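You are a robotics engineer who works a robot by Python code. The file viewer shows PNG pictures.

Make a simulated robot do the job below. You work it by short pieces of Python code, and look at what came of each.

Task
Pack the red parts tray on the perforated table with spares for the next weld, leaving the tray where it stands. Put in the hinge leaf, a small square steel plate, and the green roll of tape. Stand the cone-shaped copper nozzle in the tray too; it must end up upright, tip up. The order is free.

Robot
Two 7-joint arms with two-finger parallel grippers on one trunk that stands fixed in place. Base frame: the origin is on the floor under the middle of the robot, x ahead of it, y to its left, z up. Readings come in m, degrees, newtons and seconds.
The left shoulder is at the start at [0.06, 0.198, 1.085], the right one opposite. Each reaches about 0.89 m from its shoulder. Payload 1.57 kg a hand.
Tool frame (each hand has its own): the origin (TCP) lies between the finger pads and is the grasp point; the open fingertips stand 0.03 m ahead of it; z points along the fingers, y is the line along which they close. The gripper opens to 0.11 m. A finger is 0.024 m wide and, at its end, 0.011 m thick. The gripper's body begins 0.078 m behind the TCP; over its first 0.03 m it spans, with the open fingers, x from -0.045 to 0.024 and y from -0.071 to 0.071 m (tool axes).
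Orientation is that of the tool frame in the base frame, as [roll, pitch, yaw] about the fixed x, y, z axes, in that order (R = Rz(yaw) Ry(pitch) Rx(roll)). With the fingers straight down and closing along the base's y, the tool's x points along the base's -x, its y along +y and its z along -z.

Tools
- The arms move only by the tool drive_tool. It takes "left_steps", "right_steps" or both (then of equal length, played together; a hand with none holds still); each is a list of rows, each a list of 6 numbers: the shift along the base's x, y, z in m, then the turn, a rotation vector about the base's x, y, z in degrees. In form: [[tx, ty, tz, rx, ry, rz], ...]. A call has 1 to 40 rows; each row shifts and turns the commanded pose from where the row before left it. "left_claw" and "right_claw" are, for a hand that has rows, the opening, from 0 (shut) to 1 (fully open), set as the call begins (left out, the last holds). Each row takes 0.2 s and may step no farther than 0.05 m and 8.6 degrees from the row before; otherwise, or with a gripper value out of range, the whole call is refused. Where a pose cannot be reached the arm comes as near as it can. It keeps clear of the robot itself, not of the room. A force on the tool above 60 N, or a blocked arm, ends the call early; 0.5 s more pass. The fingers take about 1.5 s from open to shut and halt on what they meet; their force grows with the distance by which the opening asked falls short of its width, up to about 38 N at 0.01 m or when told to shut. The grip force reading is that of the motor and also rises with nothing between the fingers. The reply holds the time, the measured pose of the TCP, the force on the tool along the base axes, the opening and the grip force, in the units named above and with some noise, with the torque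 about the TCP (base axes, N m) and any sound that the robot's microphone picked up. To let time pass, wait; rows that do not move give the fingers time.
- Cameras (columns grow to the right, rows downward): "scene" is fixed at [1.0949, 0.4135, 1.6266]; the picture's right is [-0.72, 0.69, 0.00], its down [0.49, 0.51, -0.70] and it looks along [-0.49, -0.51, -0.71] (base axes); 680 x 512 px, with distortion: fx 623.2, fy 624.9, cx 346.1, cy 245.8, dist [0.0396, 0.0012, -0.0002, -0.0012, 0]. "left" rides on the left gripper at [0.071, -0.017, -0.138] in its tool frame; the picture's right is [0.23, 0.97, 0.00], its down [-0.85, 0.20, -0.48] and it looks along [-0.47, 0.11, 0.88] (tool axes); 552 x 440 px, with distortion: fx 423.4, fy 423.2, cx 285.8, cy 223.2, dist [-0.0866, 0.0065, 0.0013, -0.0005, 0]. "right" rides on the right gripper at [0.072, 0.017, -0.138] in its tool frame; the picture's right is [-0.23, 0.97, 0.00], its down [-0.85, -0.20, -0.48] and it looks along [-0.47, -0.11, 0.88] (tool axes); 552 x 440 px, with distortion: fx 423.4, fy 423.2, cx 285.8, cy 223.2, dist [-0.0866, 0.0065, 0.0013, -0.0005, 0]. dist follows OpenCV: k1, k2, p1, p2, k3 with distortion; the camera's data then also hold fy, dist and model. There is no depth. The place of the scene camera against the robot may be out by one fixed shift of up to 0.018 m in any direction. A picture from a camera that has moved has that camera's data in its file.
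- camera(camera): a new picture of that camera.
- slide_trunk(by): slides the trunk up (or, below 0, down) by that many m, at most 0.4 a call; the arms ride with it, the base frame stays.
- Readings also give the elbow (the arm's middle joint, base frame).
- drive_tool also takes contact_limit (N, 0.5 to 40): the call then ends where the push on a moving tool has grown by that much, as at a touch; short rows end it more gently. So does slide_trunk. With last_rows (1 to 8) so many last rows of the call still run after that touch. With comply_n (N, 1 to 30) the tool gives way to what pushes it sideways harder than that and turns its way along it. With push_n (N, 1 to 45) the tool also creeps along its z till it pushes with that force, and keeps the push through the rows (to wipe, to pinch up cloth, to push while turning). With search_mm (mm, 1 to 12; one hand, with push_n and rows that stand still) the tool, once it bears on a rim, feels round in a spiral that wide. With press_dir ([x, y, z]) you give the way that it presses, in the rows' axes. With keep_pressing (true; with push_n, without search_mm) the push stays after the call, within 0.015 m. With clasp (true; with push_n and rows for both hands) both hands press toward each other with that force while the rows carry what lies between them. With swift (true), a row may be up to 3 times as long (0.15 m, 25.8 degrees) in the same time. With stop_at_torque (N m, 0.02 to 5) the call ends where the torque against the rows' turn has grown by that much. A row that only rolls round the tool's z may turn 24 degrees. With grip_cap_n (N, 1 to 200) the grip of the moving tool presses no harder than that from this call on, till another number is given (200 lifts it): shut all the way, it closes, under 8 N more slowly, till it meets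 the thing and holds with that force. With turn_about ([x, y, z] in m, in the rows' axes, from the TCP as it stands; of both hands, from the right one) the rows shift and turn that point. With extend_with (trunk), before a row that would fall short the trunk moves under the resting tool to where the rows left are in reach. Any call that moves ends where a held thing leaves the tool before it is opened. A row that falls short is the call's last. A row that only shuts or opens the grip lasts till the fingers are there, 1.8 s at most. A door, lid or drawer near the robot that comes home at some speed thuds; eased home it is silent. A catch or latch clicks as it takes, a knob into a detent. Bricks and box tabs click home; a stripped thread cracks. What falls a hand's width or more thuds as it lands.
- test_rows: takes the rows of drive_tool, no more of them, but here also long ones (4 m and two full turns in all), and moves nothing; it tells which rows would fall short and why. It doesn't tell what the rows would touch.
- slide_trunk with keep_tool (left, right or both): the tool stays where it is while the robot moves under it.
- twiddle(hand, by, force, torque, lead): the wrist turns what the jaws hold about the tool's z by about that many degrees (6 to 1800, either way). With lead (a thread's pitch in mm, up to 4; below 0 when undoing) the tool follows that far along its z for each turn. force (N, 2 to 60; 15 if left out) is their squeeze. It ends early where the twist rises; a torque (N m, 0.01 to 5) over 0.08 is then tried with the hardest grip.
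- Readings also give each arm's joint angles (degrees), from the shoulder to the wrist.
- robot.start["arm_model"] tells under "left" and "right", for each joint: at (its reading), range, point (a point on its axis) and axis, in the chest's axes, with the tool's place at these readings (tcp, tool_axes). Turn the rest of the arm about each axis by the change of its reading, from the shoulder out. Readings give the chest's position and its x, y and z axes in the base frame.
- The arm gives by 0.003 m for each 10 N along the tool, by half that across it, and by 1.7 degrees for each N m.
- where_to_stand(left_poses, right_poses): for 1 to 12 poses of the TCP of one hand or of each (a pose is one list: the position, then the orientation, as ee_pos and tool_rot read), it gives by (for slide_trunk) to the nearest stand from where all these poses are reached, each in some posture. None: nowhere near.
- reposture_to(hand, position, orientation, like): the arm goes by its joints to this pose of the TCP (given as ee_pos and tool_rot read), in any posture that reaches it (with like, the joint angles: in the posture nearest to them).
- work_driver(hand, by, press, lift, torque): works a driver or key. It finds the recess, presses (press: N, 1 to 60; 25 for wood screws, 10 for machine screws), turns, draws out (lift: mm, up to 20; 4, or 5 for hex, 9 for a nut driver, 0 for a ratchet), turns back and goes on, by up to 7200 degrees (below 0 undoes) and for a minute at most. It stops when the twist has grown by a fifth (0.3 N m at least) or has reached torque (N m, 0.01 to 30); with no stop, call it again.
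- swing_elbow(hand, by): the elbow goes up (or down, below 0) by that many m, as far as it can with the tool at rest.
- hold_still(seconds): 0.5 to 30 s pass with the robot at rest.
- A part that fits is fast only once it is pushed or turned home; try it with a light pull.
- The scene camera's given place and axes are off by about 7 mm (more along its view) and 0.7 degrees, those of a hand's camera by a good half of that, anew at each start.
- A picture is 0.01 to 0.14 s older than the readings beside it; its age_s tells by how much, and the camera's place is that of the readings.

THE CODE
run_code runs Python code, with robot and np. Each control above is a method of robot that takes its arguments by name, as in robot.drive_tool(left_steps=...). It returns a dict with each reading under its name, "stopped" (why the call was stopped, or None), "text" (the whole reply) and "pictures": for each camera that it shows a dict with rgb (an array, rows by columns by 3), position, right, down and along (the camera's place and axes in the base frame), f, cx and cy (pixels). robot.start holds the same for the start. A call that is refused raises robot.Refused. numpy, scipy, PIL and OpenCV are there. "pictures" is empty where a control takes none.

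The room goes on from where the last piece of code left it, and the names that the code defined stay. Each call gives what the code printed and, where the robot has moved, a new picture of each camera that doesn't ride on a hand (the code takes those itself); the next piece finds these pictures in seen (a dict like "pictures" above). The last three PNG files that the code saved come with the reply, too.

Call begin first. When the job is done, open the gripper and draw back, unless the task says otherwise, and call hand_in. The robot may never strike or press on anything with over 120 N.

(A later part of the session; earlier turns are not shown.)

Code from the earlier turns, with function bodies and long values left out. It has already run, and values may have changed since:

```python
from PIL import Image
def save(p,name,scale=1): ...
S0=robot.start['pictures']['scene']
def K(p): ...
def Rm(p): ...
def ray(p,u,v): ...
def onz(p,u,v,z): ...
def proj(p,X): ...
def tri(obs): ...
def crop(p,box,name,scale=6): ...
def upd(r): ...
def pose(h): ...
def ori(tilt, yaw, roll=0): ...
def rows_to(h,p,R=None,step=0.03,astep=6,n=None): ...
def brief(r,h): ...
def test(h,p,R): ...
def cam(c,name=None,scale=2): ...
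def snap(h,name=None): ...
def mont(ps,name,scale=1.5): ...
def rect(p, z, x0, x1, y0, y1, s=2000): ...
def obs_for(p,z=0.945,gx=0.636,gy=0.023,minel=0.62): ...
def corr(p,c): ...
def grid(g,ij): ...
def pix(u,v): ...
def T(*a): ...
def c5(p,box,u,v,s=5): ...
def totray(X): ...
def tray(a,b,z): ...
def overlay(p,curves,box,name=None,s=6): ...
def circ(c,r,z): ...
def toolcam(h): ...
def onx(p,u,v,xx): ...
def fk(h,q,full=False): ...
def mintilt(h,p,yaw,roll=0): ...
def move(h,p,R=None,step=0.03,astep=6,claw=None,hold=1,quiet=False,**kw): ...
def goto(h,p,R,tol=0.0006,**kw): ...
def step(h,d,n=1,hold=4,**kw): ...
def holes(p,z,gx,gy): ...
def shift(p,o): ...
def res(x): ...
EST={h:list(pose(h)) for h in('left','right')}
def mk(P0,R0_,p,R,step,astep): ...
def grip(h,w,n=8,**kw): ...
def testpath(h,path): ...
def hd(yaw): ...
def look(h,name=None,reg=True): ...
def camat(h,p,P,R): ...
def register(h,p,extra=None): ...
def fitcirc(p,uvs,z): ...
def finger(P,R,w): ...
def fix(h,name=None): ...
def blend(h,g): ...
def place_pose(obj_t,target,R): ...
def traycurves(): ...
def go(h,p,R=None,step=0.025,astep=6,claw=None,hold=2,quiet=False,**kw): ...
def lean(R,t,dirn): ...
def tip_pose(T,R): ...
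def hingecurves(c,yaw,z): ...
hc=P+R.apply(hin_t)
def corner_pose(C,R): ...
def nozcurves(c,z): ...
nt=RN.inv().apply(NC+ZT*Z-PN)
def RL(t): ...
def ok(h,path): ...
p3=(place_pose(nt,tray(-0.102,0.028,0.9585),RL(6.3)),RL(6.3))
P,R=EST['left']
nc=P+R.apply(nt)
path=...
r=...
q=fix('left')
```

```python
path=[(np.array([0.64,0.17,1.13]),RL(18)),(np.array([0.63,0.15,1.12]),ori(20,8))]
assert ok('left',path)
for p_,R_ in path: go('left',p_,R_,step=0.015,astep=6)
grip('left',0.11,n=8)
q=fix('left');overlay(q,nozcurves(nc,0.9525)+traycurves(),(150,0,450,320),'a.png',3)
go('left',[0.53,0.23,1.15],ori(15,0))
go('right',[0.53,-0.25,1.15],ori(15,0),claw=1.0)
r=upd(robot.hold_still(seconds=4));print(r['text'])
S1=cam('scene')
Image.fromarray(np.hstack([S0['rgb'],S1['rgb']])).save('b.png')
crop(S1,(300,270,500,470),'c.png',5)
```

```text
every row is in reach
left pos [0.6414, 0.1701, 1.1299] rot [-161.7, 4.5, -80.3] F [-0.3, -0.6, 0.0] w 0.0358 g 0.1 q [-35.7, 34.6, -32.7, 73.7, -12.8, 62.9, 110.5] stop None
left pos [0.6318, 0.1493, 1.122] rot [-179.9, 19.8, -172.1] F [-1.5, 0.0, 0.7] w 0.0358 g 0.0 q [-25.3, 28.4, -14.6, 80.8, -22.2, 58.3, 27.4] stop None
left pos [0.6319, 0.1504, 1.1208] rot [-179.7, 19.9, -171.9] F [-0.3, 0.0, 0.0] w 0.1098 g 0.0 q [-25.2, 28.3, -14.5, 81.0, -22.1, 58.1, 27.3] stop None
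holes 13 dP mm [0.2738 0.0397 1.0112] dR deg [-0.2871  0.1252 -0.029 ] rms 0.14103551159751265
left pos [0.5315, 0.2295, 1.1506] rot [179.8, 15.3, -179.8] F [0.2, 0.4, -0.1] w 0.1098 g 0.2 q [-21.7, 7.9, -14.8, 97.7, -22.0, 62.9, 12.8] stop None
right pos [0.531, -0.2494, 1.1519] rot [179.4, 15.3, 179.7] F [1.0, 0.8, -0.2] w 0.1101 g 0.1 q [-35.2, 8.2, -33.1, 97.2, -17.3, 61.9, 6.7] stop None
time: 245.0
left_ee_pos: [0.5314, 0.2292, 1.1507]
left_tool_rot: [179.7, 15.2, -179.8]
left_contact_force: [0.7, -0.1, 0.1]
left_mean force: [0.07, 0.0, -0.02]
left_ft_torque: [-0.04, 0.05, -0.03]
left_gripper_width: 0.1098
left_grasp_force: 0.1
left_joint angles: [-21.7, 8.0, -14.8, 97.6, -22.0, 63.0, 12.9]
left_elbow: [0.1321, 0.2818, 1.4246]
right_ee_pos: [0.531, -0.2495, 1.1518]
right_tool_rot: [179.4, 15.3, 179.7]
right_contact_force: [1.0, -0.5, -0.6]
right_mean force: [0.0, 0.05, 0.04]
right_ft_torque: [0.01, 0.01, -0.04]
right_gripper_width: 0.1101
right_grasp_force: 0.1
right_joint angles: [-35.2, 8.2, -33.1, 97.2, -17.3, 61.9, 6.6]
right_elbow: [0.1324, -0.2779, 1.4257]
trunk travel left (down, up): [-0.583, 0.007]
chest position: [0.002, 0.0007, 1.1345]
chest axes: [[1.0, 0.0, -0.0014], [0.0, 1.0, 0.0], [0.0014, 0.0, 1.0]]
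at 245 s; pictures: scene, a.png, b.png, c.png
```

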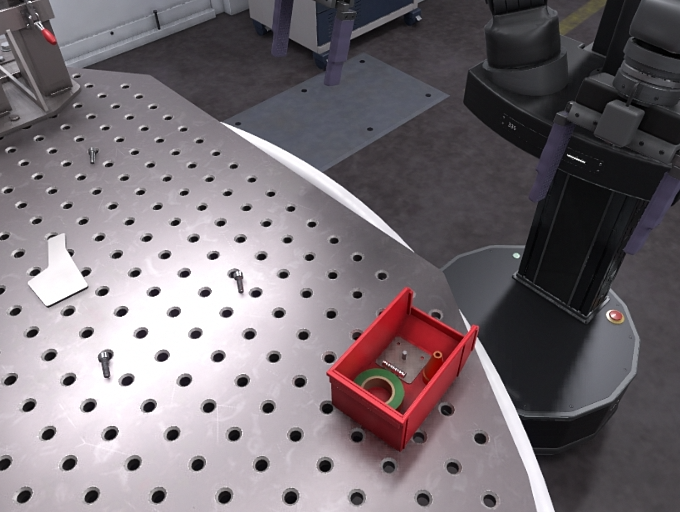

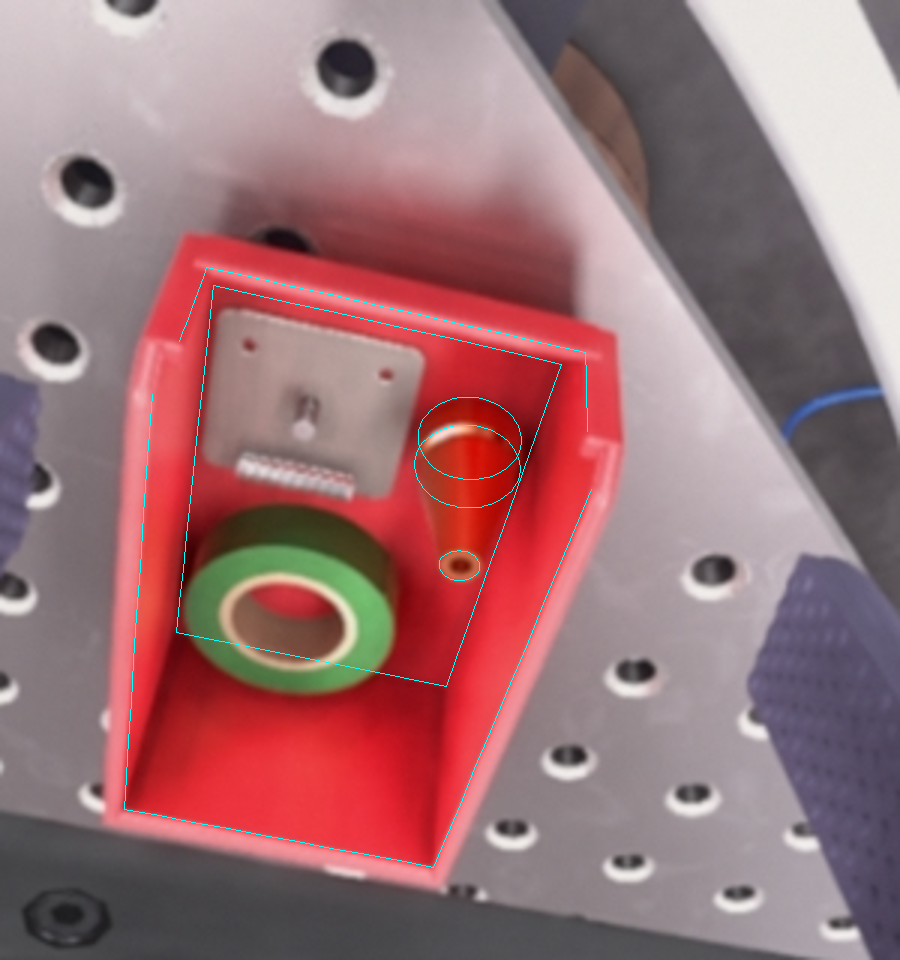

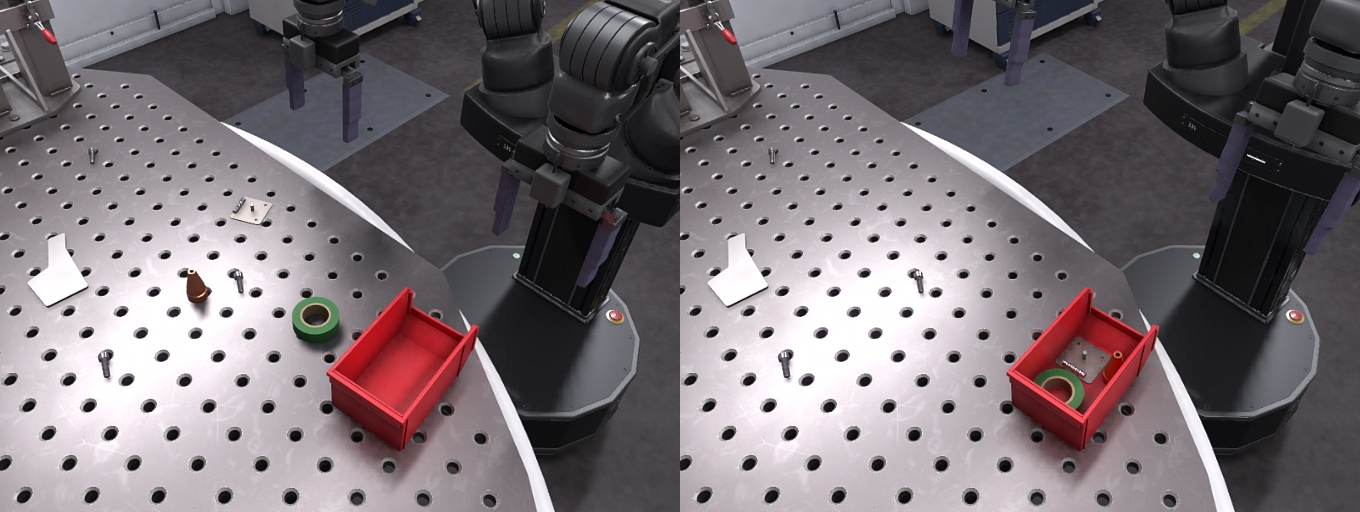

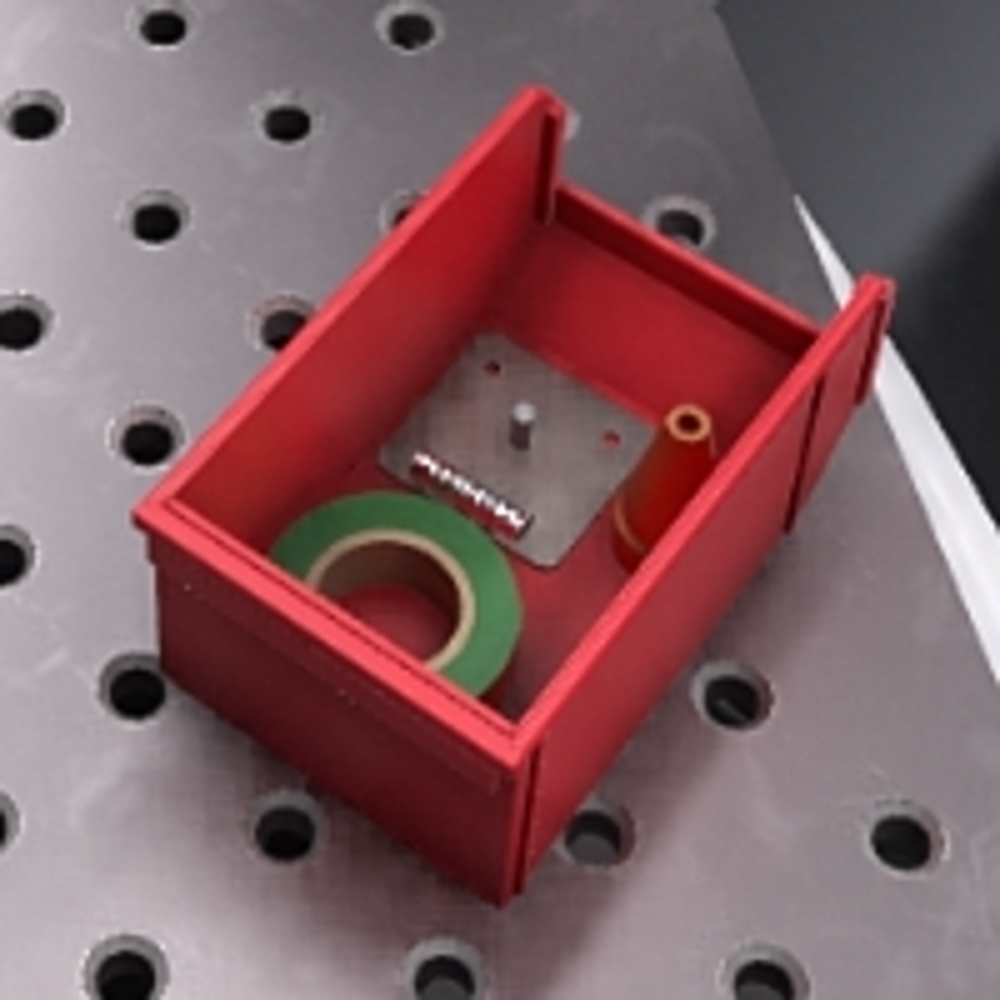

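Request:
hand_in()

```text
Handed in.
```

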